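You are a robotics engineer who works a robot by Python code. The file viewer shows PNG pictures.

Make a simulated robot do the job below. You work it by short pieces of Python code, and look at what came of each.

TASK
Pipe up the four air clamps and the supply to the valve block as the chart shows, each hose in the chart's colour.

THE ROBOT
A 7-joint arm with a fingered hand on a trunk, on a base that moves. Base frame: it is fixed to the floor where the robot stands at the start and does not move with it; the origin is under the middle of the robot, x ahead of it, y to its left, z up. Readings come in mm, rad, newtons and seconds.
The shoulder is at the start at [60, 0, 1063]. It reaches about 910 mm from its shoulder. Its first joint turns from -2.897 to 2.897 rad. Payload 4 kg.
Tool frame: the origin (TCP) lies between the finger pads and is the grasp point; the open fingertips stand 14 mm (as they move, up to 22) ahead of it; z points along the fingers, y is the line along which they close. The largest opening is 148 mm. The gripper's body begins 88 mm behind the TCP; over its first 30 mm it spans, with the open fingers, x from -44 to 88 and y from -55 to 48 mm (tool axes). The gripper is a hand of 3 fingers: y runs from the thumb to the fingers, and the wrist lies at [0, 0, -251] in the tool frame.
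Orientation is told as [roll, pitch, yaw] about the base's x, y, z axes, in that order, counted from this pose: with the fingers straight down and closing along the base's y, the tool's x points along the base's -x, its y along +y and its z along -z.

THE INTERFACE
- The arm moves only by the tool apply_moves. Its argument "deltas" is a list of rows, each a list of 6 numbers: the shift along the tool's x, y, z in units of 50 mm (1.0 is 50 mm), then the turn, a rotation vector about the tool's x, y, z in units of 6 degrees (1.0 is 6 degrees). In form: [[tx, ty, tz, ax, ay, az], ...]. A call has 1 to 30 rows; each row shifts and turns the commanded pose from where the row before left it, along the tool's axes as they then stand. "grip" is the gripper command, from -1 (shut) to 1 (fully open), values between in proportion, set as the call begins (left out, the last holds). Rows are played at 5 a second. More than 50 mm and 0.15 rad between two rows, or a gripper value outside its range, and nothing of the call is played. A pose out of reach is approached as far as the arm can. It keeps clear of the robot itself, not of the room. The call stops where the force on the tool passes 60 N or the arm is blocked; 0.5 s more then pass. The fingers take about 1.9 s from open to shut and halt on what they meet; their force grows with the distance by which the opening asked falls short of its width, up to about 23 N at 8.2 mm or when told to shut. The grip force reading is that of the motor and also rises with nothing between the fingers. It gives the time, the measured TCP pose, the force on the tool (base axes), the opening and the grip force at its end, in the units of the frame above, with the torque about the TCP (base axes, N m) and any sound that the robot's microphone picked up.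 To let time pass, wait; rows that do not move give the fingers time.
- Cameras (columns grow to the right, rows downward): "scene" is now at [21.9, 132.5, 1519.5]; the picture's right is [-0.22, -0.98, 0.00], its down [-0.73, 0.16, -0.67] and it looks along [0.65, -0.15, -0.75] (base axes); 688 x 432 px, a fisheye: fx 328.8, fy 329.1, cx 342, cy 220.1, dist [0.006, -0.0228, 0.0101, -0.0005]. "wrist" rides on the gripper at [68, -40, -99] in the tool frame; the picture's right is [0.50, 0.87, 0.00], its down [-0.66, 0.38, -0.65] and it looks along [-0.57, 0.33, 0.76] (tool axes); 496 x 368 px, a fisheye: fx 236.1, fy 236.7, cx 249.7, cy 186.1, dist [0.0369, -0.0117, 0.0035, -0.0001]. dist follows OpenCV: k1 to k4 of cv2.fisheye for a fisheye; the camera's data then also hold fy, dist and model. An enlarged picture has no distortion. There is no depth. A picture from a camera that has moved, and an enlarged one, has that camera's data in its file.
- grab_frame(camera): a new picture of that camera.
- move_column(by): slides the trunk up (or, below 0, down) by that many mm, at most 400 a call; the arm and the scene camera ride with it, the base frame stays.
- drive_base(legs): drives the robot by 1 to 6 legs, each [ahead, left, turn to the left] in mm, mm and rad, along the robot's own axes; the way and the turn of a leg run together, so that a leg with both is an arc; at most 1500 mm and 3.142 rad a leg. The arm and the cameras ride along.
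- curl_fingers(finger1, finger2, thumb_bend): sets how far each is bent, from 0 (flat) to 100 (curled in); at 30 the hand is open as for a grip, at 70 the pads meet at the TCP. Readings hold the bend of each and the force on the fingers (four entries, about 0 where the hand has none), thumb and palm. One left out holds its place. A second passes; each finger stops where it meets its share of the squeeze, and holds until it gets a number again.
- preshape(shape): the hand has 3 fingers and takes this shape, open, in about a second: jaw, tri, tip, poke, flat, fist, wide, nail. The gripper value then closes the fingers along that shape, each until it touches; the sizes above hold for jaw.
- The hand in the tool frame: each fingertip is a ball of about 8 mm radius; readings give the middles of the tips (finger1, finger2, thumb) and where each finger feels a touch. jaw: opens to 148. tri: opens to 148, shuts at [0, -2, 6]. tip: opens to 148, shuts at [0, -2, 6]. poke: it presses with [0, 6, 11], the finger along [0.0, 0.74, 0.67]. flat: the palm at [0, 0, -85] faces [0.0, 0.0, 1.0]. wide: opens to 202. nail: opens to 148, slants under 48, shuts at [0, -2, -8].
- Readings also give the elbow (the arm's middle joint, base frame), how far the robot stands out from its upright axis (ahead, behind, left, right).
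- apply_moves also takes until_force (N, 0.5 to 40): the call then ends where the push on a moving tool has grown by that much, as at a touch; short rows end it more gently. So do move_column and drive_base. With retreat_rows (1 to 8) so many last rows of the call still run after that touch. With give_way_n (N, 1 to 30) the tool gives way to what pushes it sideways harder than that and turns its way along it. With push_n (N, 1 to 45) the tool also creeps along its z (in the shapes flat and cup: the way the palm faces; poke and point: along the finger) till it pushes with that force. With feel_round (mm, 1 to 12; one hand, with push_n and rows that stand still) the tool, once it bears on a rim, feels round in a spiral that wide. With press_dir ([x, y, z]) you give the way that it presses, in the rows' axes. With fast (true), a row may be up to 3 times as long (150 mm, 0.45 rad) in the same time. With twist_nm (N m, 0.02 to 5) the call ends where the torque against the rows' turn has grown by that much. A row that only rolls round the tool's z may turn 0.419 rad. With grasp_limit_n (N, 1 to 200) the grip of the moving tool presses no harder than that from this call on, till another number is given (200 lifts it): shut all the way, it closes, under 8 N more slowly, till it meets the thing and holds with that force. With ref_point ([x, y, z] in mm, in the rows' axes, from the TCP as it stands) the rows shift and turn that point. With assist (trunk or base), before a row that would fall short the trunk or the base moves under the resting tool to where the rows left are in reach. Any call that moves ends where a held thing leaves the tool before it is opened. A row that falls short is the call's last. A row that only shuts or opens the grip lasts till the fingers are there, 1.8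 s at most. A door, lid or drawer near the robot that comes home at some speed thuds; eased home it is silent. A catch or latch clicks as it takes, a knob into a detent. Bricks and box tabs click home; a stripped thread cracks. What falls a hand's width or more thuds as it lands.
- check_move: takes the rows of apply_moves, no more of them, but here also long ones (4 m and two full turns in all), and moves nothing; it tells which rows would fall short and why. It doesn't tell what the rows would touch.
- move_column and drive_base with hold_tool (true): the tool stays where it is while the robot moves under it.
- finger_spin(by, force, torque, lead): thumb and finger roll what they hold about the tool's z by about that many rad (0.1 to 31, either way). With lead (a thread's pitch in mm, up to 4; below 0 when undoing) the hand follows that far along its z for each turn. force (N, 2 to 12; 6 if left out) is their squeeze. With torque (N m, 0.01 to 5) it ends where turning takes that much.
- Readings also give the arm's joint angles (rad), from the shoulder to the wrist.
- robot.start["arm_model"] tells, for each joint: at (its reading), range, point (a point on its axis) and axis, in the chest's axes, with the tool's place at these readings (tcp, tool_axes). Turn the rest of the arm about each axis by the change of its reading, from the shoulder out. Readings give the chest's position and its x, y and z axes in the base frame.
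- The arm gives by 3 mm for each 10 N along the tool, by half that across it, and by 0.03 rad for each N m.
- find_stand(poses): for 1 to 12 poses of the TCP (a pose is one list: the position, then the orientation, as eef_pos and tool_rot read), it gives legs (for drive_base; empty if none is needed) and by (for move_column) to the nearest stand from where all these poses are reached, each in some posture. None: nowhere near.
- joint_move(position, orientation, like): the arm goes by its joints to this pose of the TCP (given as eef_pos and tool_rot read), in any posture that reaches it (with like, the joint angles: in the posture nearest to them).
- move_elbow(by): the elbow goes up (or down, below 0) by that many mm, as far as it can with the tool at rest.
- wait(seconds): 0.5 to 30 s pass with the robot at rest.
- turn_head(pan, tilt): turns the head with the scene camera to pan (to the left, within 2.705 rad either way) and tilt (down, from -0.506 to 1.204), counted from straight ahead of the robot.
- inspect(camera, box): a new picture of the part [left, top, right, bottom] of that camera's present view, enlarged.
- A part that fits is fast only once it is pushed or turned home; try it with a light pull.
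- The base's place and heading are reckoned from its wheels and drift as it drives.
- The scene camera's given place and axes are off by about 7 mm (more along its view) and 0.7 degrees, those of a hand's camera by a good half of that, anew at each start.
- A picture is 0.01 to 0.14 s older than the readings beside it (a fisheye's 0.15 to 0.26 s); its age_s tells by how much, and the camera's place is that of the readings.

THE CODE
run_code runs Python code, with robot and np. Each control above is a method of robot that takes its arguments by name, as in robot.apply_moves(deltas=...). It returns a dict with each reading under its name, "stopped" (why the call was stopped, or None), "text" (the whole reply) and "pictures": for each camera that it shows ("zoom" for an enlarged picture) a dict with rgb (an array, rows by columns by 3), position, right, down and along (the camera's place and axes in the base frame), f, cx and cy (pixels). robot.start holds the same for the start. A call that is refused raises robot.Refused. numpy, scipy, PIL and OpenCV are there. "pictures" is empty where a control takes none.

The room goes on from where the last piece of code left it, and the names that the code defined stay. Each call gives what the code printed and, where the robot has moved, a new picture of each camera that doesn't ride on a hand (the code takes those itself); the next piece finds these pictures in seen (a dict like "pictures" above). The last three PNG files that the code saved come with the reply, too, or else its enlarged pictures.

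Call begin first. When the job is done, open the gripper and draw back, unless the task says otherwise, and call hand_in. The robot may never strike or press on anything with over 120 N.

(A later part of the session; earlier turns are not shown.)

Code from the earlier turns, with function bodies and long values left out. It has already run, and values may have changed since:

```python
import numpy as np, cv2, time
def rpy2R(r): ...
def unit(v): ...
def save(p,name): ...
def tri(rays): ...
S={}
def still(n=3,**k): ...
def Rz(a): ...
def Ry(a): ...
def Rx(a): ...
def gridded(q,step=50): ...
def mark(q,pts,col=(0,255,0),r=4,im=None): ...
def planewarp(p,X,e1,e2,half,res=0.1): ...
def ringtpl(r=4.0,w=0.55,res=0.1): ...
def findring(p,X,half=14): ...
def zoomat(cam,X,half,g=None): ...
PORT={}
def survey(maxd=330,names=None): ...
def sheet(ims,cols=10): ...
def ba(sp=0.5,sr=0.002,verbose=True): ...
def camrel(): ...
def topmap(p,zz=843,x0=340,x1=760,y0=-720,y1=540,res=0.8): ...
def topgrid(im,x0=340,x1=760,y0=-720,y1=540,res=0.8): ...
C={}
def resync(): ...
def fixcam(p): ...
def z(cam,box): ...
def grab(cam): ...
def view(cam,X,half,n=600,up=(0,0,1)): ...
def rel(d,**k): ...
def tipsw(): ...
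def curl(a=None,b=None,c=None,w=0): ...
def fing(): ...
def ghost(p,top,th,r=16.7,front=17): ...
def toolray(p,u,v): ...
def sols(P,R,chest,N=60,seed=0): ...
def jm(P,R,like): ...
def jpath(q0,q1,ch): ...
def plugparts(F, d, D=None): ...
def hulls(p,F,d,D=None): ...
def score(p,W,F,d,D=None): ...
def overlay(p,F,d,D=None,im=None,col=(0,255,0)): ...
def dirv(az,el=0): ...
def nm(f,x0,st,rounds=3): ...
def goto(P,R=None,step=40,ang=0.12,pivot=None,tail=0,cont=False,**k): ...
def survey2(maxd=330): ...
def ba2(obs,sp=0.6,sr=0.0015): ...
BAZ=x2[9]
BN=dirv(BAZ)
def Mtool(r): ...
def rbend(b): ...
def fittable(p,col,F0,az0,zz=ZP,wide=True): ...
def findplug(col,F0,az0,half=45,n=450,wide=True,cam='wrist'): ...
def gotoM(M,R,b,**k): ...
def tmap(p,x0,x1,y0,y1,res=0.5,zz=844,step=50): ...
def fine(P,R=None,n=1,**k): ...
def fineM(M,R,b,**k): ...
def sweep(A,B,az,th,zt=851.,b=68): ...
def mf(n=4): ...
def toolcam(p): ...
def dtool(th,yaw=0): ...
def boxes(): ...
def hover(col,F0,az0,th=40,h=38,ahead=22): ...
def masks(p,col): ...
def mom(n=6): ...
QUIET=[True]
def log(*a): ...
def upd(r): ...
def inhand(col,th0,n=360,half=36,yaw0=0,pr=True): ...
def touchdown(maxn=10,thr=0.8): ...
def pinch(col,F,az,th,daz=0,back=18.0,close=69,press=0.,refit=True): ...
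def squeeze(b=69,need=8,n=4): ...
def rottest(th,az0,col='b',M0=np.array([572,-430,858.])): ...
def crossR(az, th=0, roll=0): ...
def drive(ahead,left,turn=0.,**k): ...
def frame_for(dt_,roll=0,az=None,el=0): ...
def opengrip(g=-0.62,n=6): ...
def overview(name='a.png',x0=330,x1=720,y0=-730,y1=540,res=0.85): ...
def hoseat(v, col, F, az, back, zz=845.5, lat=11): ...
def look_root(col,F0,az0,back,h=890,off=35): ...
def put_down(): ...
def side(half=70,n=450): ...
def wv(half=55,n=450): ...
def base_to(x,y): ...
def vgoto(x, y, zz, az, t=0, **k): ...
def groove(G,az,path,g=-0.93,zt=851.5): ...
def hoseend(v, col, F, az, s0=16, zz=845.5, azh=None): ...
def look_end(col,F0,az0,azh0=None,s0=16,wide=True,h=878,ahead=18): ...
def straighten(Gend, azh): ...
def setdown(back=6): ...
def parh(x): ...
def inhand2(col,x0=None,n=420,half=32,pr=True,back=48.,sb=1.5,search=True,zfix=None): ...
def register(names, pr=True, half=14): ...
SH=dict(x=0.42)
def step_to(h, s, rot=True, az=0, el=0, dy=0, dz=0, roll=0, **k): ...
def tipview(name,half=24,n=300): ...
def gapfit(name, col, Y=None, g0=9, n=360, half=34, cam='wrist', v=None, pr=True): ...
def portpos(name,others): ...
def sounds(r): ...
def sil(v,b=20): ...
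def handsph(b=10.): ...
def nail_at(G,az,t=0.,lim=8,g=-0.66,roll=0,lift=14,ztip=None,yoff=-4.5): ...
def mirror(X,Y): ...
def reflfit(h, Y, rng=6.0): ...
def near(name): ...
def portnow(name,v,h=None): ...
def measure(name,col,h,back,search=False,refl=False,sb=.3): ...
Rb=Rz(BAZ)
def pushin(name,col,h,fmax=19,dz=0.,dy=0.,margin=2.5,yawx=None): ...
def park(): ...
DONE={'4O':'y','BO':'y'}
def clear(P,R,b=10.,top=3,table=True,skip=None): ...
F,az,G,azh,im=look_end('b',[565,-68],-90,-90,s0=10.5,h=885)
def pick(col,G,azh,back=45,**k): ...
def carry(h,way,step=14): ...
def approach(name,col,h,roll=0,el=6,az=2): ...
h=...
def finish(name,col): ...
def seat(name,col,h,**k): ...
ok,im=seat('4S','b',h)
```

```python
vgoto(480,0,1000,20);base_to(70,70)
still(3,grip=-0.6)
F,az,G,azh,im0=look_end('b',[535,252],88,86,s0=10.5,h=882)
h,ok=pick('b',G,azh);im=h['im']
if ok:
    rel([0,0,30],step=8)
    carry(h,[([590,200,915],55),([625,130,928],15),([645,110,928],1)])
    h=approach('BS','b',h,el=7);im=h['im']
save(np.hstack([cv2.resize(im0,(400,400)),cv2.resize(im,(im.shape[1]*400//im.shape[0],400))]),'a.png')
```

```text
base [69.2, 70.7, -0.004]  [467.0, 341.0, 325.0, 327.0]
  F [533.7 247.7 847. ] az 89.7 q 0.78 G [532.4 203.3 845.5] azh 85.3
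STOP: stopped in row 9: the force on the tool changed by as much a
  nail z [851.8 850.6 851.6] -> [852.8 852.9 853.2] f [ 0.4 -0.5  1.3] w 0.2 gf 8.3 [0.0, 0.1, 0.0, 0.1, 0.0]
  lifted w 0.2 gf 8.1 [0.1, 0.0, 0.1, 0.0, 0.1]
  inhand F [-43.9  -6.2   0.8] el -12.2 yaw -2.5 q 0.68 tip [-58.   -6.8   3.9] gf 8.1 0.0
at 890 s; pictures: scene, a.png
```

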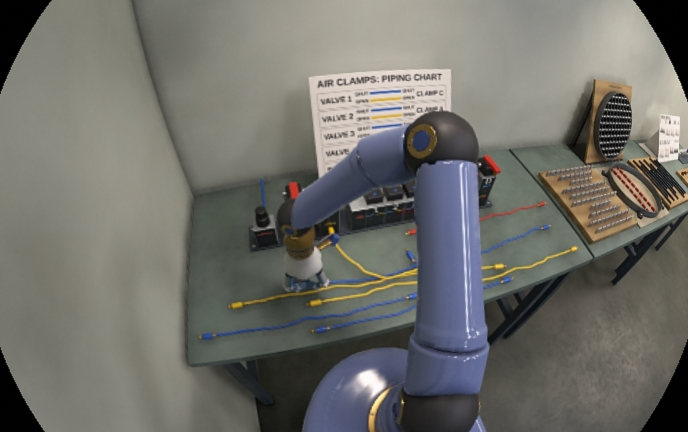

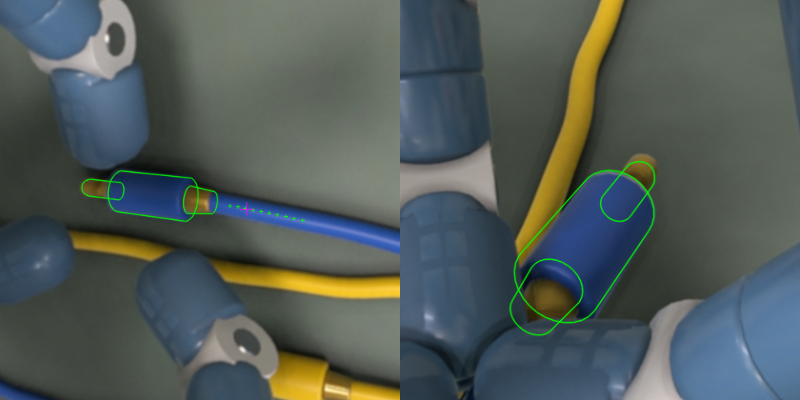

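```python
def shove(F,az,dist,back=24,g=-0.64,zmin=848.5):
    # push a plug end sideways with the open nails; dist>0 toward the thumb's side
    R=crossR(az);G=F-dirv(az)*back;P=np.array([G[0],G[1],zmin])-R@np.array([0,-5.5,-8.])
    still(4,grip=g);goto(P+[0,0,25],R,step=20,tail=2,cont=True);fine(P+[0,0,10],R)
    rel([0,0,-10],step=1.2,until_force=2.5);rel([0,0,0.6],cont=True);print('  shove z',tipsw()[:,2].round(1))
    P1=C['P']-R[:,1]*(dist+2*np.sign(dist));cl=clear(P1,R,b=22,table=False,top=1);assert cl[0][0]>3,cl
    goto(P1,step=4,tail=2,cont=True);rel(R[:,1]*2*np.sign(dist),cont=True);rel([0,0,28],step=8,cont=True)
    return F-R[:,1]*dist
still(5,grip=-0.6)
F,az,G,azh,im0=look_end('b',F,az,azh,s0=10.5,h=882)
F=shove(F,az,26)
F,az,G,azh,im0=look_end('b',F,az,azh,s0=10.5,h=882);save(im0,'a.png')
```

```text
F [528.1 250.4 847. ] az 69.0 q 0.73 G [514.6 208.3 845.5] azh 91.2
STOP: stopped in row 3: the force on the tool changed by as much a
  shove z [860.5 861.  860.5]
  F [544.6 249.  847. ] az 80.7 q 0.48 G [537.1 205.1 845.5] azh 79.4
at 904 s; pictures: scene, a.png
```

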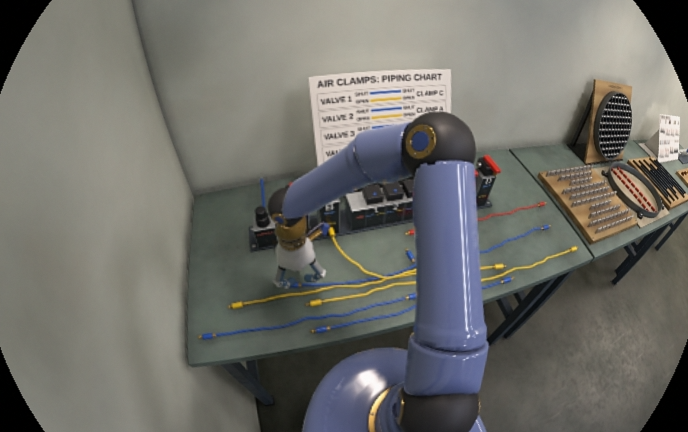

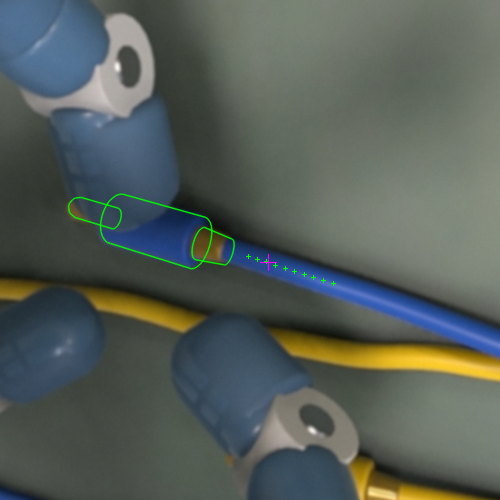

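```python
F=shove(F,az,28,back=22)
F,az,G,azh,im0=look_end('b',F,az,azh,s0=10.5,h=882,ahead=8);save(im0,'a.png')
```

```text
shove z [849.5 850.3 850. ]
  F [573.1 244.4 847. ] az 73.4 q 0.64 G [559.8 201.9 845.5] azh 70.5
at 914 s; pictures: scene, a.png
```

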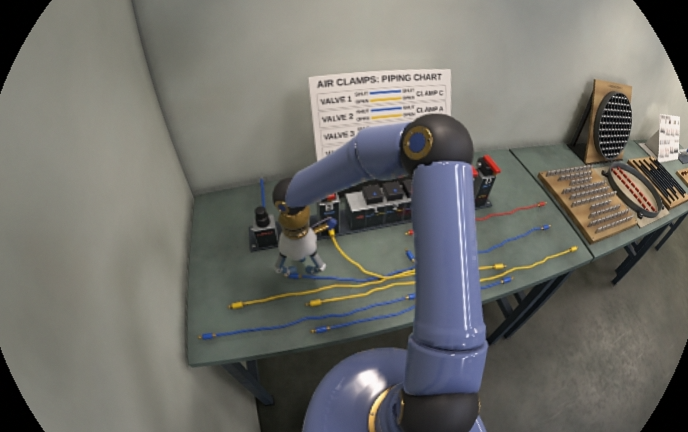

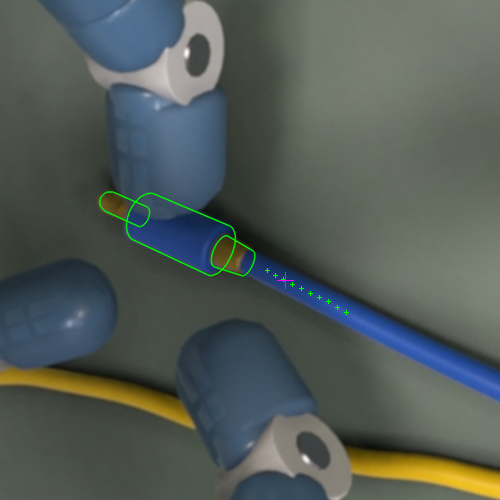

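```python
def nail_at(G,az,t=0.,lim=8,g=-0.64,roll=0,lift=14,ztip=None,yoff=-4.5,zmax=850.0):
    R=crossR(az,t,roll);piv=np.array([0,yoff,-8.]);P=np.array([G[0],G[1],847.5])-R@piv
    cl=clear(P-[SH['x'],0,0],R,b=21,table=False,top=1)
    if cl[0][0]<12: print('  clear',cl)
    assert cl[0][0]>2
    still(3,grip=g)
    goto(P+[0,0,25],R,step=20,tail=2,cont=True);ex=18*np.sin(np.radians(abs(t)))
    fine(P+[0,0,9+ex],R)
    if ztip is None:
        rel([0,0,-13-ex],step=1.2,until_force=3);zt=tipsw()[:,2];f=mf(3)
        for i in range(3):
            if f[2]>1.0:break
            rel([0,0,-0.6],cont=True);f=mf(3);zt=tipsw()[:,2]
        if zt.mean()>zmax:
            print('  landed high',zt.round(1),f.round(1));rel([0,0,25],step=8,cont=True);return False
        r=upd(robot.apply_moves(deltas=[[0]*6]*9,grip=-1,grasp_limit_n=lim,push_n=3));resync()
    else:
        fine(P+[0,0,ztip-847.5],R,step=1.5,until_force=3);zt=tipsw()[:,2];f=mf(3)
        r=still(9,grip=-1,grasp_limit_n=lim)
    msg='  nail z %s -> %s w %.1f'%(zt.round(1),tipsw()[:,2].round(1),r['gripper_width'])
    if lift: rel([0,0,lift],step=4,tail=3,cont=True)
    print(msg,'lifted w',S['r']['gripper_width'],'gf',S['r']['grasp_force']);return True
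def upd(r):
    if 'eef_pos' in r:
        S['r']=r;S['P']=np.array(r['eef_pos'],float);S['R']=rpy2R(r['tool_rot']);S['q']=np.array(r['joint angles']);S['F']=np.array(r['force'])
    if r.get('stopped') and 'changed by as much' not in r['stopped']: print('STOP:',r['stopped'][:80])
    if 'thud' in r.get('text','') or 'crack' in r.get('text',''): print('HEARD',sounds(r))
    return r
def pick(col,G,azh,back=45,**k):
    if not nail_at(G,azh,lift=20,**k): return dict(im=np.zeros((400,10,3),np.uint8)),False
    h=inhand2(col,back=back,sb=1);h['back']=back
    ok=S['r']['gripper_width']>2 and h['q']>0.72 and abs(h['x'][3])<14
    return h,ok
def show(*ims,H=400,name='a.png'): save(np.hstack([cv2.resize(i,(max(1,i.shape[1]*H//i.shape[0]),H)) for i in ims]),name)
h,ok=pick('b',G,azh)
if ok:
    rel([0,0,30],step=8)
    carry(h,[([600,190,915],48),([625,130,928],15),([645,110,928],1)])
    h=approach('BS','b',h,el=7)
show(h['im'])
```

```text
nail z [847.9 848.4 848.8] -> [847.7 848.1 847.4] w 5.3 lifted w 5.8 gf 3.8
  inhand F [-44.7  -3.9  -3.5] el -3.2 yaw -1.1 q 0.78 tip [-59.2  -4.2  -2.7] gf 3.8 0.8
  inhand F [-43.9  -3.9  -5.1] el 2.6 yaw -3.4 q 0.81 tip [-58.4  -4.8  -5.8] gf 3.6 0.9
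  ring offsets [[0.0, 2.1, -1.1], [0.0, 1.3, -0.7]]
  tip-port [-40.5  -2.1  10.1] axis az -3.0 el 7.6 hand el 4.0 yaw -4.0 back 45.0 q 0.80 ring 0.98 
  tip-port [-13.2   1.   -3.8] axis az 5.6 el -0.6 hand el -3.5 yaw 0.1 back 45.0 q 0.85 ring 0.94 
  tip-port [-5.7  1.8  2.7] axis az 2.8 el 8.3 hand el -2.2 yaw 1.0 back 45.0 q 0.86 ring 0.77 
  tip-port [-3.6  0.1 -1.2] axis az 2.7 el 8.7 hand el -1.8 yaw 0.8 back 45.0 q 0.86 ring 0.80 refl 2.25 (24)
  tip-port [-4.  -0.6  0.1] axis az 3.2 el 7.4 hand el -3.1 yaw 1.3 back 45.0 q 0.87 ring 0.75 refl 2.75 (24)
at 937 s; pictures: scene, a.png
```

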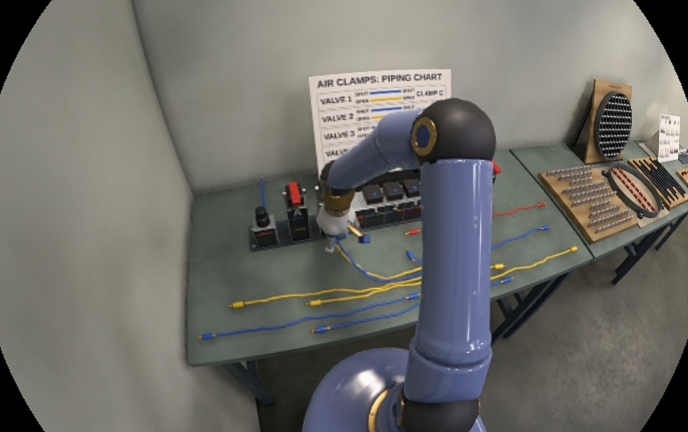

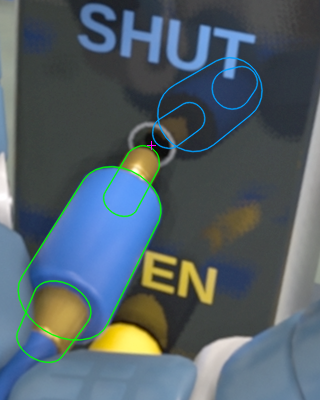

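```python
import inspect as _i
def measure(name,col,h,back,search=False,refl=False,sb=.3):
    h=inhand2(col,x0=h['x'],back=back,sb=sb,search=search,pr=False,half=40,n=520)
    v=h['v'];Y,s=portnow(name,v,h)
    if s>0.45: SH['yz']=(Y-PORT[name])*[0,1,1];SH['Y']=Y
    else: Y=SH['Y']
    h['back']=back;msg='';h['rs']=s
    if refl:
        t,sc,u=reflfit(h,Y,4.5);msg='refl %.2f (%.0f)'%(t,sc)
        if sc>17:
            ut=v['R'].T@u;h['F']=h['F']+ut*t;h['tip']=h['tip']+ut*t;h['x'][:3]=h['F'];h['back']=back+t*(ut@h['d'])
    T=v['P']+v['R']@h['tip'];dw=v['R']@h['d'];e=Rz(BAZ).T@(T-Y);Fw=v['P']+v['R']@h['F']
    if refl or not QUIET[0]: print('  tip-port',e.round(1),'axis az %.1f el %.1f'%(np.degrees(np.arctan2(dw[1],dw[0]))-BAZ,np.degrees(np.arcsin(dw[2]))),'hand el %.1f yaw %.1f back %.1f'%(*h['x'][3:],h['back']),'q %.2f ring %.2f'%(h['q'],s),msg)
    im=np.clip((v['rgb']/255.)**0.65*255,0,255).astype(np.uint8);im=overlay(v,Fw,dw,im=im)
    if e[0]>-16: im=overlay(v,mirror(Fw,Y),dw-2*(dw@BN)*BN,im=im,col=(0,160,255))
    h['e']=e;h['dw']=dw;h['im']=mark(v,[Y],im=im,col=(255,0,255))[30:400,160:480];return h
def tune(name,col,h,n=4):
    for i in range(n):
        h=measure(name,col,h,h['back'],refl=True)
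        if np.hypot(*h['e'][1:])<0.8 and abs(h['e'][0]+3.5)<1.8:break
        if i<n-1: h['e'][1:]*=0.8;step_to(h,3.5,rot=False)
    return h
rel(-BN*2);still(6,grip=-1,grasp_limit_n=9);fing()
h=tune('BS','b',h);show(h['im']);print(clear(S['P']-[SH['x'],0,0],S['R'],table=False))
```

```text
bend [73.0, 74.0, 61.0] ff [0.0, 0.7, 0.1, 0.0, 0.0, 0.0] tips [[9.3, 5.5, -8.0], [-6.6, 5.5, -8.2], [0.5, -11.5, -7.5]] w 4.9 gf 3.9 F [0.6, 0.2, -0.1]
  tip-port [-3.4  1.1 -0.9] axis az 3.5 el 7.7 hand el -2.7 yaw 1.6 back 46.7 q 0.85 ring 0.78 refl 2.25 (25)
  tip-port [-3.1  1.2 -0.7] axis az 3.1 el 9.2 hand el -1.3 yaw 1.2 back 47.3 q 0.86 ring 0.78 refl 0.75 (27)
  tip-port [-4.9 -0.7 -0. ] axis az 3.3 el 8.3 hand el -2.2 yaw 1.4 back 47.5 q 0.87 ring 0.78 refl 0.25 (26)
[(13.0, 'hanB', (-26, 15, -103)), (16.8, 'clB', (-45, 26, -41)), (17.9, 'padB', (-38, 22, -72))]
at 940 s; pictures: scene, a.png
```

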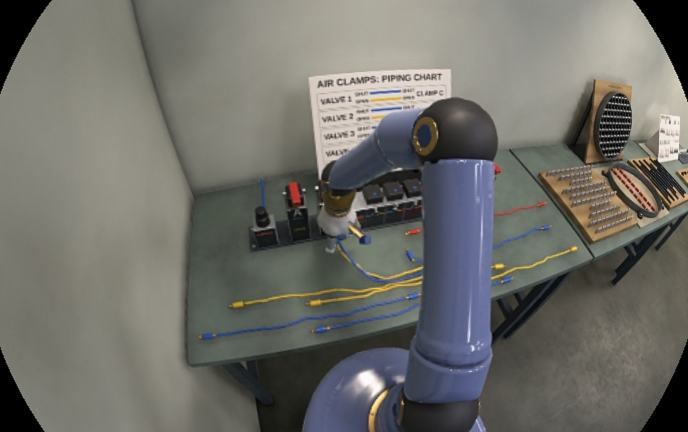

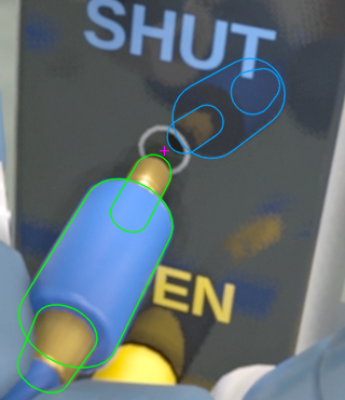

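```python
ok,im=seat('BS','b',h,margin=3.5);show(im,H=300)
if ok: park();overview('b.png')
```

```text
extra lean (np.float64(5.0), np.float64(3.5)) [(3.5, 'hanB', (-26, 15, -103))]
   0.5:-0.1 2.5:-0.0 4:1.4 5.5:2.1 7:4.3 8.5:2.4 10:3.4 11.5:5.1 13:7.7 14.5:9.0 16:10.8 17.5:11.3 19:8.7 ['heard: snap']
  pull [-3.8, -0.6, 1.8, 3.4]
  gap -0.5 az -0.5 el 1.9 [-0.3  0.2]
  DONE ['4O', 'BO', '4S', 'BS']
at 972 s; pictures: scene, a.png, b.png
```

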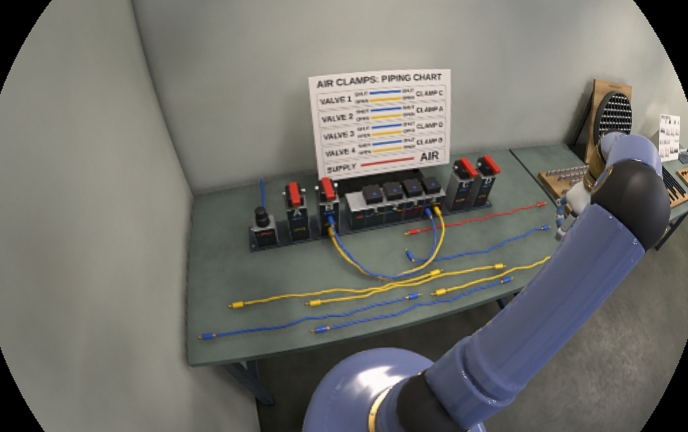

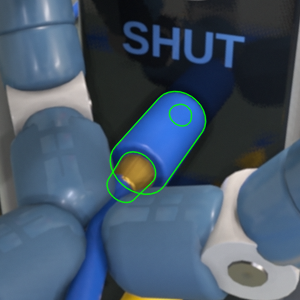

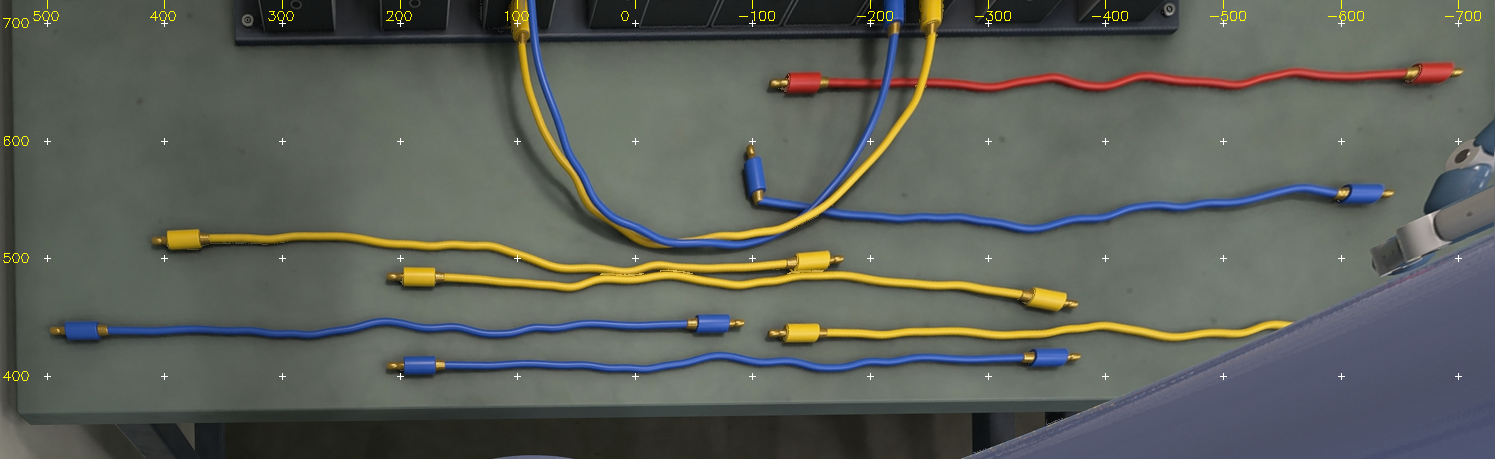

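```python
vgoto(450,-300,1000,-80);base_to(70,-290)
still(3,grip=-0.6)
F,az,G,azh,im0=look_end('y',[455,-358],-102,-100,s0=10.5,h=882,ahead=10)
F=shove(F,az,-18,back=18)
F,az,G,azh,im1=look_end('y',F,az,azh,s0=10.5,h=882,ahead=10);show(im0,im1)
```

```text
base [74.8, -287.5, -0.009]  [432.0, 342.0, 322.0, 431.0]
  F [ 462.4 -345.6  847. ] az -100.5 q 0.97 G [ 470.6 -301.8  845.5] azh -98.3
  shove z [848.9 848.7 848.8]
  F [ 485.6 -346.2  847. ] az -89.0 q 0.84 G [ 485.  -301.7  845.5] azh -88.5
at 989 s; pictures: scene, a.png
```

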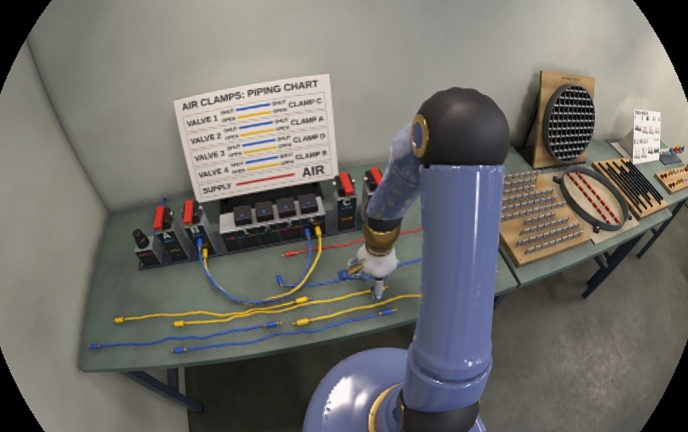

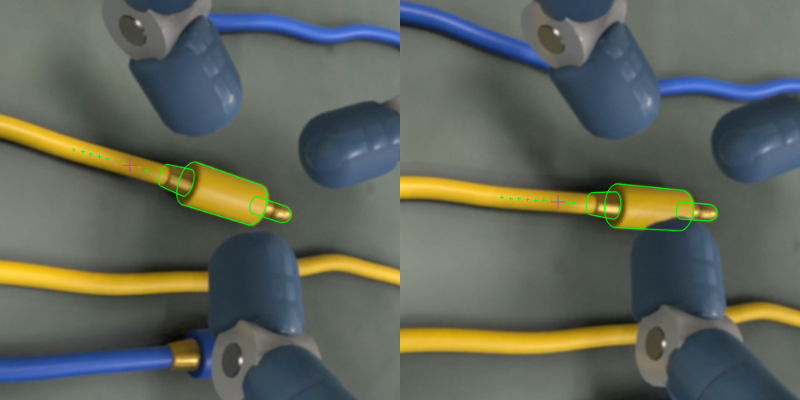

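```python
h,ok=pick('y',G,azh)
if ok:
    rel([0,0,15]);drive(0,-110,0.009,hold_tool=True)
    vgoto(520,-520,885,-80,step=18);vgoto(620,-620,885,-60,step=18);vgoto(715,-650,880,-45,step=18);print(S['q'])
    save(tmap(z('scene',[200,140,560,400]),380,800,-740,-50,res=0.7,step=100),'a.png')
```

```text
nail z [848.  848.1 848.3] -> [847.4 846.2 847.1] w 5.8 lifted w 4.6 gf 4.4
  inhand F [-43.7  -6.5  -4.1] el -4.8 yaw -2.3 q 0.90 tip [-58.1  -7.1  -2.9] gf 4.4 0.1
base [70.1, -396.8, 0.01]  [472.0, 341.0, 322.0, 328.0]
[ 0.538  1.183  0.318  0.836 -0.321  1.157 -1.059]
at 1010 s; pictures: scene, a.png
```

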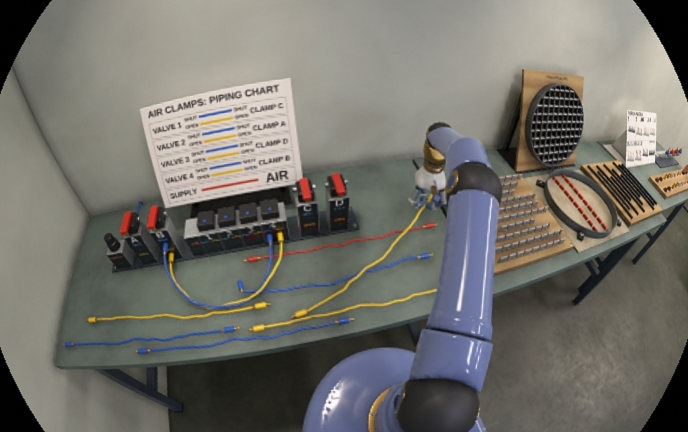

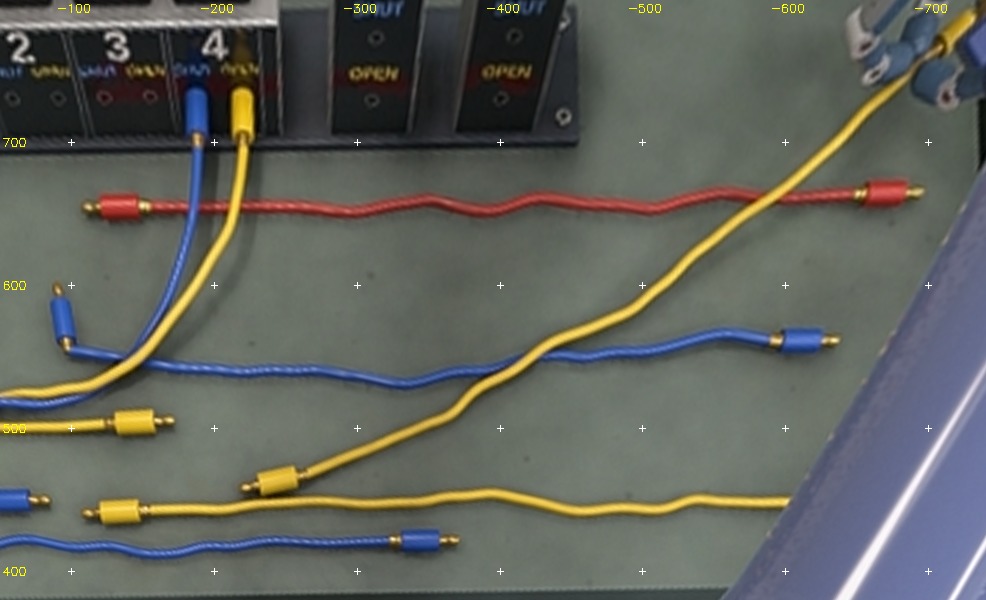

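```python
drive(0,-80,-0.01,hold_tool=True)
vgoto(760,-668,875,-35,step=12);print(S['q'])
Fr=S['P']+S['R']@h['F'];print(Fr)
put_down()
vgoto(560,-520,960,-20);base_to(70,-330)
vgoto(490,-330,930,60);print(S['q'])
F,az,G,azh,im0=look_end('y',[475,-285],108,115,s0=10.5,h=882,ahead=8);print(S['q']);show(im0)
```

```text
base [73.2, -481.5, -0.009]  [705.0, 341.0, 322.0, 318.0]
[ 0.375  1.326  0.344  0.555 -0.342  1.292 -1.164]
[ 792.201 -696.685  878.349]
base [72.0, -323.0, -0.003]  [558.0, 343.0, 323.0, 280.0]
[ 0.684  0.487  0.768  2.208 -0.565  0.651 -2.126]
  F [ 470.  -260.9  847. ] az 101.6 q 0.52 G [ 481.9 -303.4  845.5] azh 123.8
[ 0.712  0.677  0.841  2.234 -0.916  0.632 -2.761]
at 1030 s; pictures: scene, a.png
```

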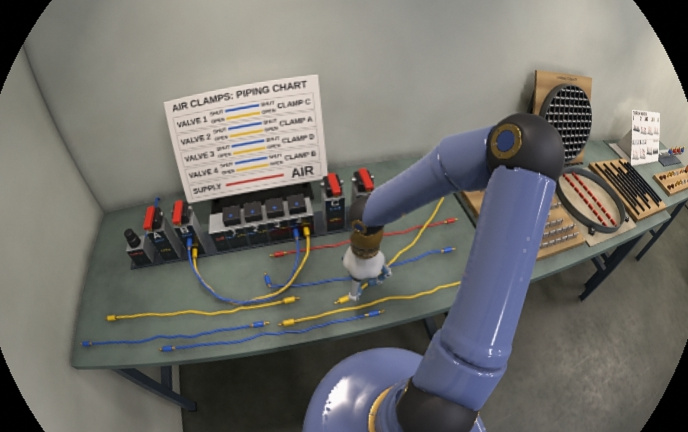

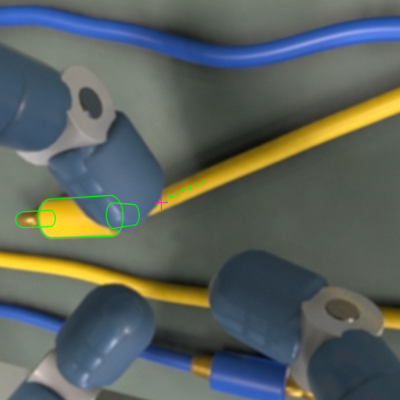

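```python
F,az,G,azh,im0=look_end('y',F,az,112,s0=9.5,h=880,ahead=16)
ah=azh+0.5*((az-azh+180)%360-180)
h,ok=pick('y',G,ah);print(S['q'])
if ok:
    rel([0,0,35],step=8)
    carry(h,[([560,-200,915],70,0),([620,-155,915],30,-10),([650,-156,900],4,-18),([657,-156,889],1,-18)])
    h=approach('3O','y',h,roll=-18)
show(im0,h['im'])
```

```text
F [ 470.7 -264.7  847. ] az 104.9 q 0.59 G [ 484.7 -305.5  845.5] azh 120.9
  nail z [847.9 848.2 848.1] -> [847.7 848.5 848.3] w 5.2 lifted w 4.7 gf 7.8
  inhand F [-45.6  -5.3  -7.3] el -0.8 yaw -3.6 q 0.83 tip [-60.1  -6.2  -7.1] gf 7.8 0.2
[ 0.609  0.709  0.757  2.244 -0.984  0.572 -2.627]
  inhand F [-45.   -1.5  -6.1] el -2.3 yaw 2.0 q 0.87 tip [-59.5  -1.   -5.6] gf 3.6 0.2
  ring offsets [[0.0, 0.1, 0.4], [0.0, -0.4, 0.2]]
  tip-port [-0.7  0.5 -0.5] axis az 2.0 el 7.1 hand el -3.1 yaw 2.9 back 46.8 q 0.89 ring 0.72 refl 2.25 (33)
  tip-port [-2.2  1.1 -0.3] axis az 2.3 el 8.5 hand el -1.6 yaw 2.7 back 47.3 q 0.89 ring 0.74 refl 0.75 (34)
  tip-port [-3.2 -0.4  0.4] axis az 2.1 el 8.8 hand el -1.4 yaw 2.4 back 47.1 q 0.90 ring 0.73 refl -0.25 (33)
at 1055 s; pictures: scene, a.png
```

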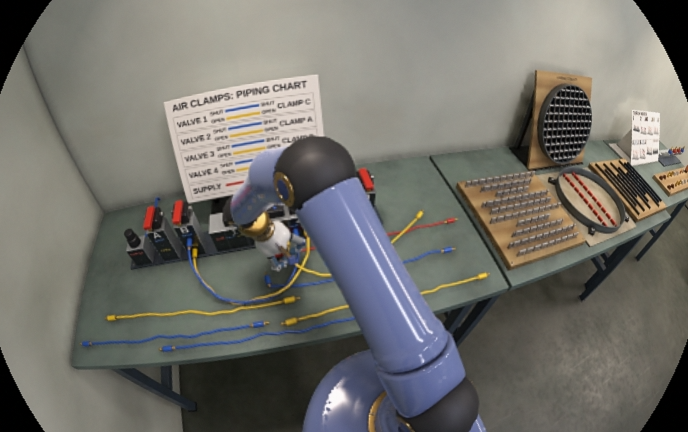

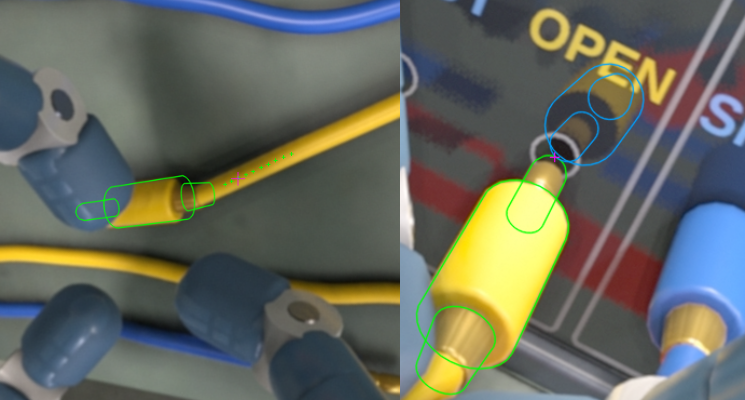

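```python
ok,im=seat('3O','y',h);show(im,H=300)
if ok:
    vgoto(560,-350,980,-30);base_to(70,-380)
    vgoto(680,-560,940,-50)
    save(tmap(grab('wrist'),520,860,-740,-440,res=0.7),'b.png')
```

```text
extra lean (np.float64(9.0), np.float64(6.3)) [(3.5, 'block', (-45, 26, -41))]
  NO SNAP 0.5:0.7 2.5:-0.0 4:0.5 5.5:1.5 7:4.2 8.5:7.7 [-7.7 -0.5 -0.8] [-0.01, -0.08, 0.01] [0.1, 0.7, 0.0, 0.0, 0.1, 0.0] [None, [-12.2, 0.1, -7.1], None]
  gap -0.4 az 4.7 el 16.9 [0.6 0.2]
at 1064 s; pictures: scene, a.png
```

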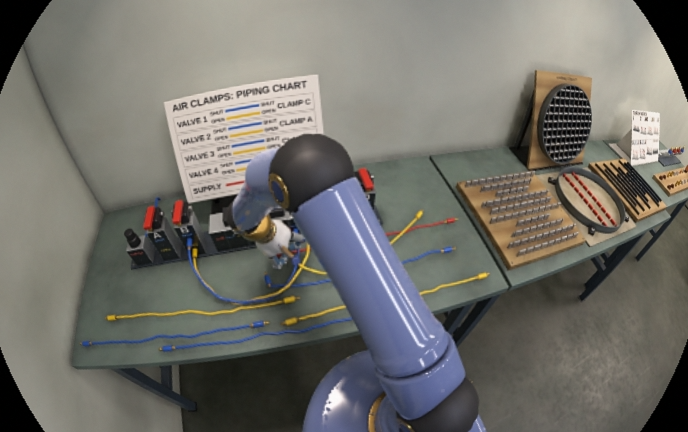

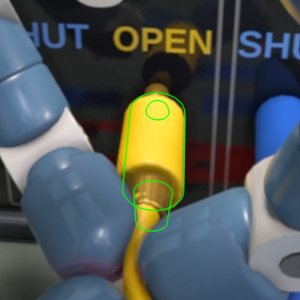

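```python
def rearoff(name):
    X=register([n for n in near(name) if n not in DONE and n!=name],pr=False)
    if X is None: X=SH['Y']-PORT[name]
    X=X+([SH['x'],0,0] if X[0]==0 else [0,0,0]);SH['Y']=PORT[name]+X
    g=grab('wrist');Q=SH['I']['Q'];return Rb.T@(g['P']+g['R']@Q-SH['Y'])
print(SH['I']['Q'],rearoff('3O'),S['r']['fingertips'],S['P']-C['P'])
v=view('wrist',SH['Y']-BN*20,36,520);im=np.clip((v['rgb']/255.)**0.7*255,0,255).astype(np.uint8)
show(overlay(v,SH['Y']-BN*10.5,BN,im=im),H=520)
```

```text
[-12.701  -2.04   -5.425] [-43.662  -0.363   0.427] [[9.7, 6.6, -8.1], [-8.5, 6.3, -8.0], [-0.4, -10.5, -7.6]] [-4.261 -0.449  0.595]
at 1064 s; pictures: a.png
```

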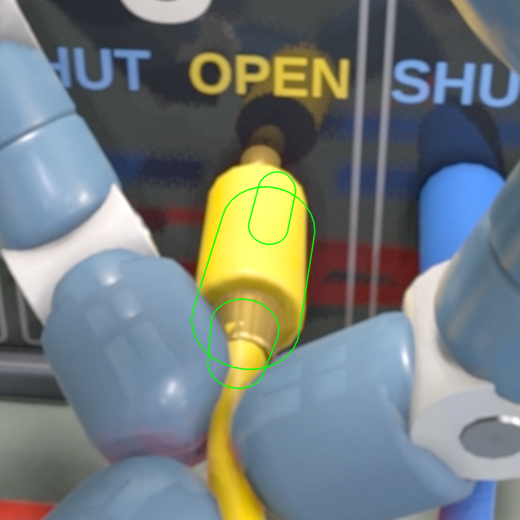

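```python
def pushin(name,col,h,fmax=19,dz=0.,dy=0.,margin=2.5,yawx=10):
    Q=h['F']-34*h['d'];dwb=Rb.T@h['dw'];eQ=h['e']-48.5*dwb
    Yc=C['P']+C['R']@Q-Rb@eQ;off0=-48.5*dwb[1:];R0_=C['R'].copy();Ym=PORT[name]
    def pose(s,k,tilt,yaw,Y0):
        R=Rb@Rz(yaw)@Ry(-tilt)@Rb.T@R0_;o=off0*(1-k)+np.array([dy,dz])*k
        return Y0+Rb@np.r_[s-48.5*dwb[0]*(1-k)-48.5*k,o]-R@Q,R
    need=None
    for tilt in np.arange(0,26,1.):
        yaw=min(tilt*0.7,yawx)
        P,R=pose(15.5,1,tilt,yaw,Ym);cl=clear(P,R,b=10,table=False,top=1)
        if cl[0][0]>=margin: need=(float(tilt),float(yaw));break
    assert need,cl
    I=dict(Q=Q,Yc=Yc,pose=pose,need=need,f0=mf(5),name=name,col=col,s=0,log=['lean %g'%need[0]]);SH['I']=I
    def go(s,k,j):
        P,R=pose(s,k,need[0]*j,need[1]*j,Yc);r=goto(P,R,step=2,ang=0.03,pivot=Q,tail=4);f=-(Rb.T@(np.array(r['mean force'])-I['f0']))[0]
        I['s']=s;I['log'].append('%g:%.1f'%(s,f));return r,f,sounds(r)
    def fail(m): print('  NO SNAP',m,' '.join(I['log']),S['r']['moment'],S['r']['finger forces']);return False
    for s in (-0.5,1.5,3,4.2,5.4,6.6,7.8,9):
        r,f,sn=go(s,0,0)
        if f>1.3:break
    else: return fail('no contact')
    if s<2.9: return fail('early contact')
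    s0=s
    for k in (0.35,0.7,1.0):
        s+=0.6;r,f,sn=go(s,k,0.1*k)
    while s<s0+19:
        s+=1.5 if s<s0+12 else 1.0;r,f,sn=go(s,1,min(1,0.1+(s-s0-1.8)/8))
        if sn: print('  ',' '.join(I['log']),sn);return 'snap' in ' '.join(sn)
        u=s-s0;lim=7.5 if u<=5 else 11 if u<=9 else fmax
        if f>lim or r.get('stopped'): return fail('force')
    return fail('end')
rel(-BN*18,step=3,tail=3)
h=dict(inhand2('y',x0=h['x'],back=h['back'],sb=1),back=46)
h=approach('3O','y',h,roll=-18,el=5);h=tune('3O','y',h);show(h['im'])
```

```text
inhand F [-44.4   0.1  -6.6] el -3.9 yaw 4.9 q 0.89 tip [-58.8   1.4  -5.6] gf 5.5 0.0
  inhand F [-44.9   0.3  -6.1] el -3.7 yaw 4.9 q 0.89 tip [-59.3   1.5  -5.1] gf 5.5 0.0
  ring offsets [[0.0, -0.9, 0.7]]
  tip-port [-3.4  0.1  0.7] axis az 2.3 el 6.4 hand el -3.2 yaw 5.3 back 46.4 q 0.87 ring 0.73 refl 0.50 (32)
  tip-port [-3.3  0.1  0.7] axis az 2.5 el 6.5 hand el -3.0 yaw 5.3 back 46.4 q 0.88 ring 0.72 refl 0.00 (33)
at 1071 s; pictures: scene, a.png
```

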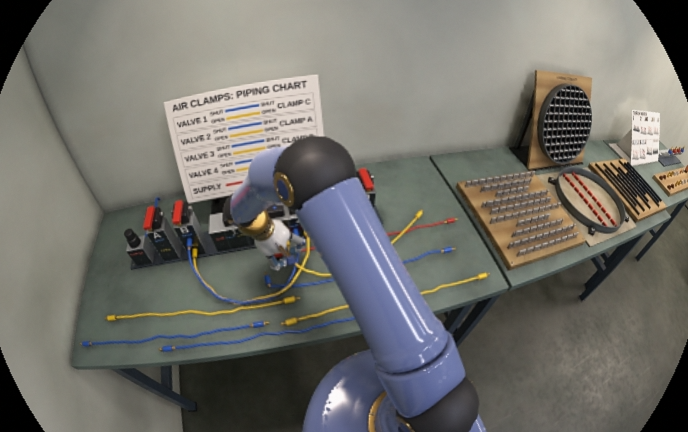

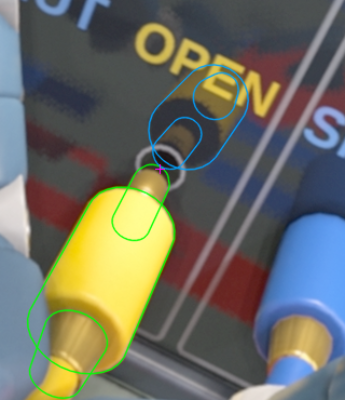

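```python
ok,im=seat('3O','y',h);show(im,H=300)
if ok:
    vgoto(560,-350,980,-30);base_to(70,-380)
    vgoto(680,-560,940,-50)
    save(tmap(grab('wrist'),520,860,-740,-440,res=0.7),'b.png')
```

```text
lean 11 -0.5:0.5 1.5:0.3 3:0.1 4.2:0.1 5.4:0.7 6.6:1.6 7.2:2.0 7.8:1.7 8.4:2.7 9.9:3.4 11.4:2.9 12.9:3.3 14.4:5.3 15.9:8.1 17.4:8.9 18.9:11.0 19.9:11.2 20.9:13.2 21.9:13.8 22.9:14.4 23.9:10.5 ['heard: snap']
  pull [-6.7, -4.4, -3.2, -0.9, 0.9, 3.6]
  gap -10.1 az -5.8 el 26.1 [0.3 0.2]
  DONE ['4O', 'BO', '4S', 'BS', '3O']
base [70.9, -381.7, 0.003]  [556.0, 344.0, 322.0, 325.0]
at 1114 s; pictures: scene, a.png, b.png
```

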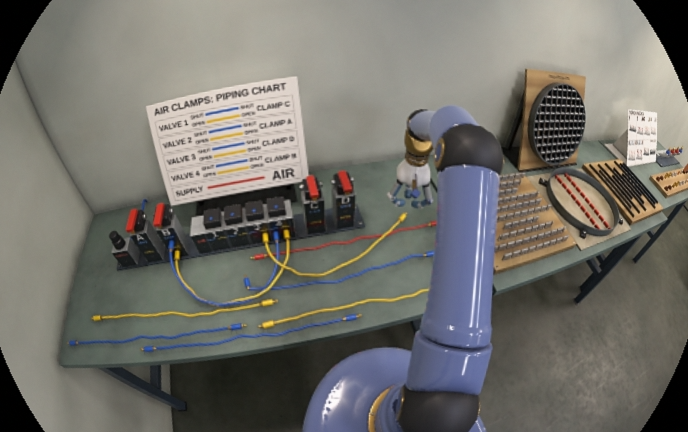

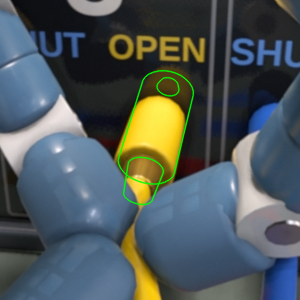

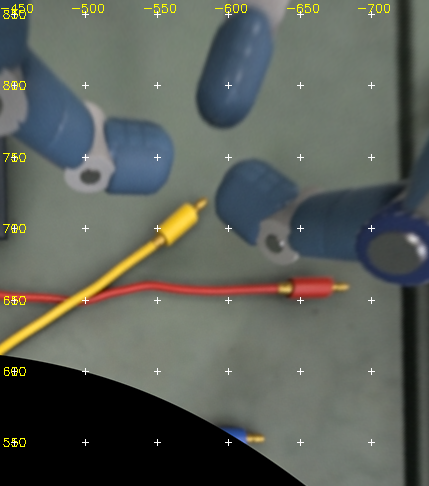

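```python
def look2(col,F0,az0,azh0,s0=10,**k):
    F,az,G,azh,im=look_end(col,F0,az0,azh0,s0=s0,h=880,ahead=16,**k)
    if np.linalg.norm(F[:2]-np.array(F0)[:2])>7 or abs(azh-azh0)>12: F,az,G,azh,im=look_end(col,F,az,azh,s0=s0,h=880,ahead=16,wide=False)
    return F,az,G,azh,im
def mid(az,azh): return azh+0.5*((az-azh+180)%360-180)
def approach(name,col,h,roll=0,el=5,az=2):
    h=dict(inhand2(col,x0=h['x'],back=h['back'],sb=.5,pr=False),back=h['back'])
    assert h['q']>0.7
    X=register([n for n in near(name) if n not in DONE],pr=False);assert X is not None and np.abs(X).max()<12
    SH.update(x=X[0] if X[0]!=0 else SH['x'],yz=X*[0,1,1],Y=PORT[name]+X)
    h=measure(name,col,h,h['back'])
    for s in (14,8):
        step_to(h,s,el=el,az=az,roll=roll);h=measure(name,col,h,h['back'])
    step_to(h,5,rot=False)
    return tune(name,col,h)
still(3,grip=-0.6)
F,az,G,azh,im0=look2('y',[712,-575],-52,-54)
F=shove(F,az,-16,back=20)
F,az,G,azh,im0=look2('y',F,az,azh)
h,ok=pick('y',G,mid(az,azh),back=46)
if ok:
    rel([0,0,25],step=8)
    carry(h,[([670,-500,900],-35),([650,-420,895],-10),([660,-386,883],1)])
    h=approach('DO','y',h)
show(im0,h['im'])
```

```text
F [ 709.1 -572.3  847. ] az -48.9 q 0.95 G [ 681.5 -538.2  845.5] azh -53.9
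  shove z [851.7 851.7 852. ]
  F [ 721.7 -560.4  847. ] az -43.0 q 0.87 G [ 690.  -529.9  845.5] azh -44.9
  nail z [848.2 847.8 848.6] -> [848.6 847.3 847.4] w 6.1 lifted w 5.7 gf 3.7
  inhand F [-43.8  -6.5  -3.9] el -4.8 yaw -2.2 q 0.92 tip [-58.3  -7.1  -2.7] gf 3.7 0.3
  tip-port [-4.3 -0.6 -0.6] axis az 2.1 el 5.0 hand el -4.5 yaw -2.4 back 46.0 q 0.97 ring 0.78 refl -4.00 (17)
  tip-port [-4.1  0.5  0.2] axis az 2.3 el 4.8 hand el -4.7 yaw -2.2 back 46.0 q 0.97 ring 0.75 refl -4.50 (12)
at 1147 s; pictures: scene, a.png
```

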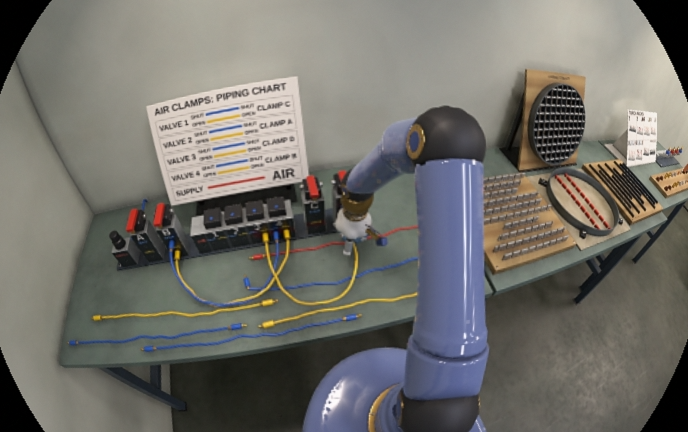

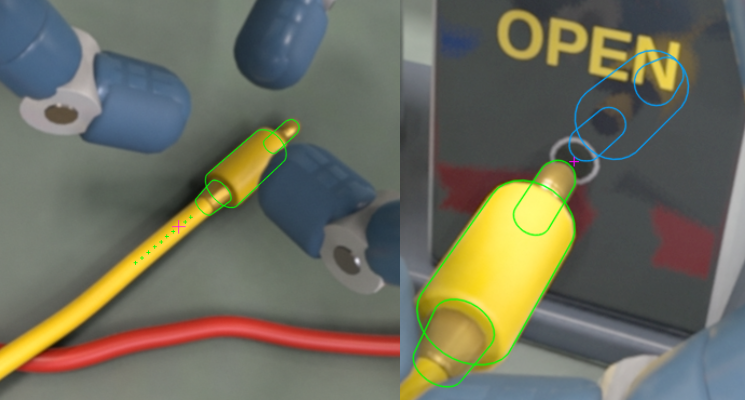

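```python
print(SH['x'],register([n for n in near('DO') if n not in DONE]))
step_to(h,2.2,rot=False);h=measure('DO','y',h,h['back'],refl=True);show(h['im'])
```

```text
ring offsets [[0.0, 0.0, -0.1], [0.0, -2.1, 0.6]]
0.16513100125094282 [ 0.   -1.05  0.25]
  tip-port [-5.9 -1.7  2.3] axis az 2.2 el 4.9 hand el -4.6 yaw -2.3 back 42.5 q 0.97 ring 0.73 refl -4.50 (20)
at 1149 s; pictures: scene, a.png
```

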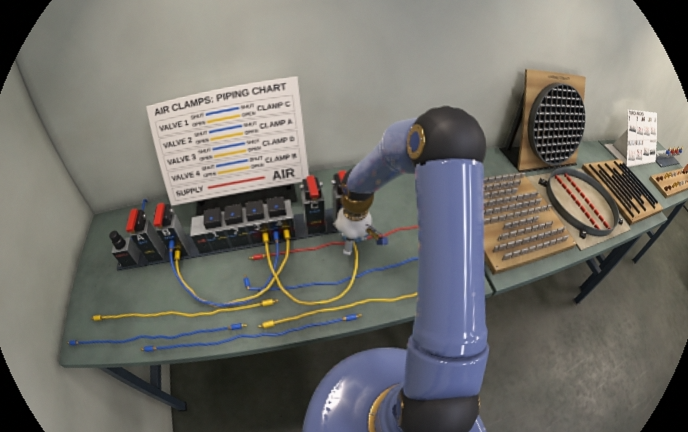

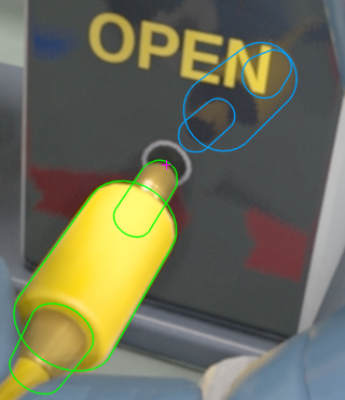

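```python
def register(names,pr=True,half=16,apply=False):
    g=grab('wrist');ds=[];rays=[]
    for n in names:
        p=zoomat('wrist',PORT[n],22,g)
        if p is None: continue
        Y,s,r,im=findring(p,PORT[n],half)
        if s>0.8: ds.append(Y-PORT[n]);rays.append((n,p['position'],unit(Y-p['position'])))
    if len(rays)<2:
        print('  rings',len(rays));return ds[0] if ds else None
    X,e=tri([(o-PORT[n],d) for n,o,d in rays])
    if pr: print('  board shift',X.round(2),[r[0] for r in rays],np.round(e,2))
    if apply and max(e)<0.6:
        X[2]=0
        for n in PORT: PORT[n]=PORT[n]+X
        SH.update(x=0.,yz=np.zeros(3));return np.zeros(3)
    return X
rel(-BN*22,step=5,tail=3)
register(['DO','DS','CO','CS']);rel([0,3,8],tail=3);register(['DO','DS','CO','CS'])
```

```text
board shift [ 4.79  0.94 -0.2 ] ['DO', 'DS'] [0.05 0.05]
  board shift [ 5.12  0.2  -0.79] ['DO', 'DS'] [0.05 0.05]
at 1151 s; pictures: scene, 1916_zoom.png, 1917_zoom.png, 1918_zoom.png
```

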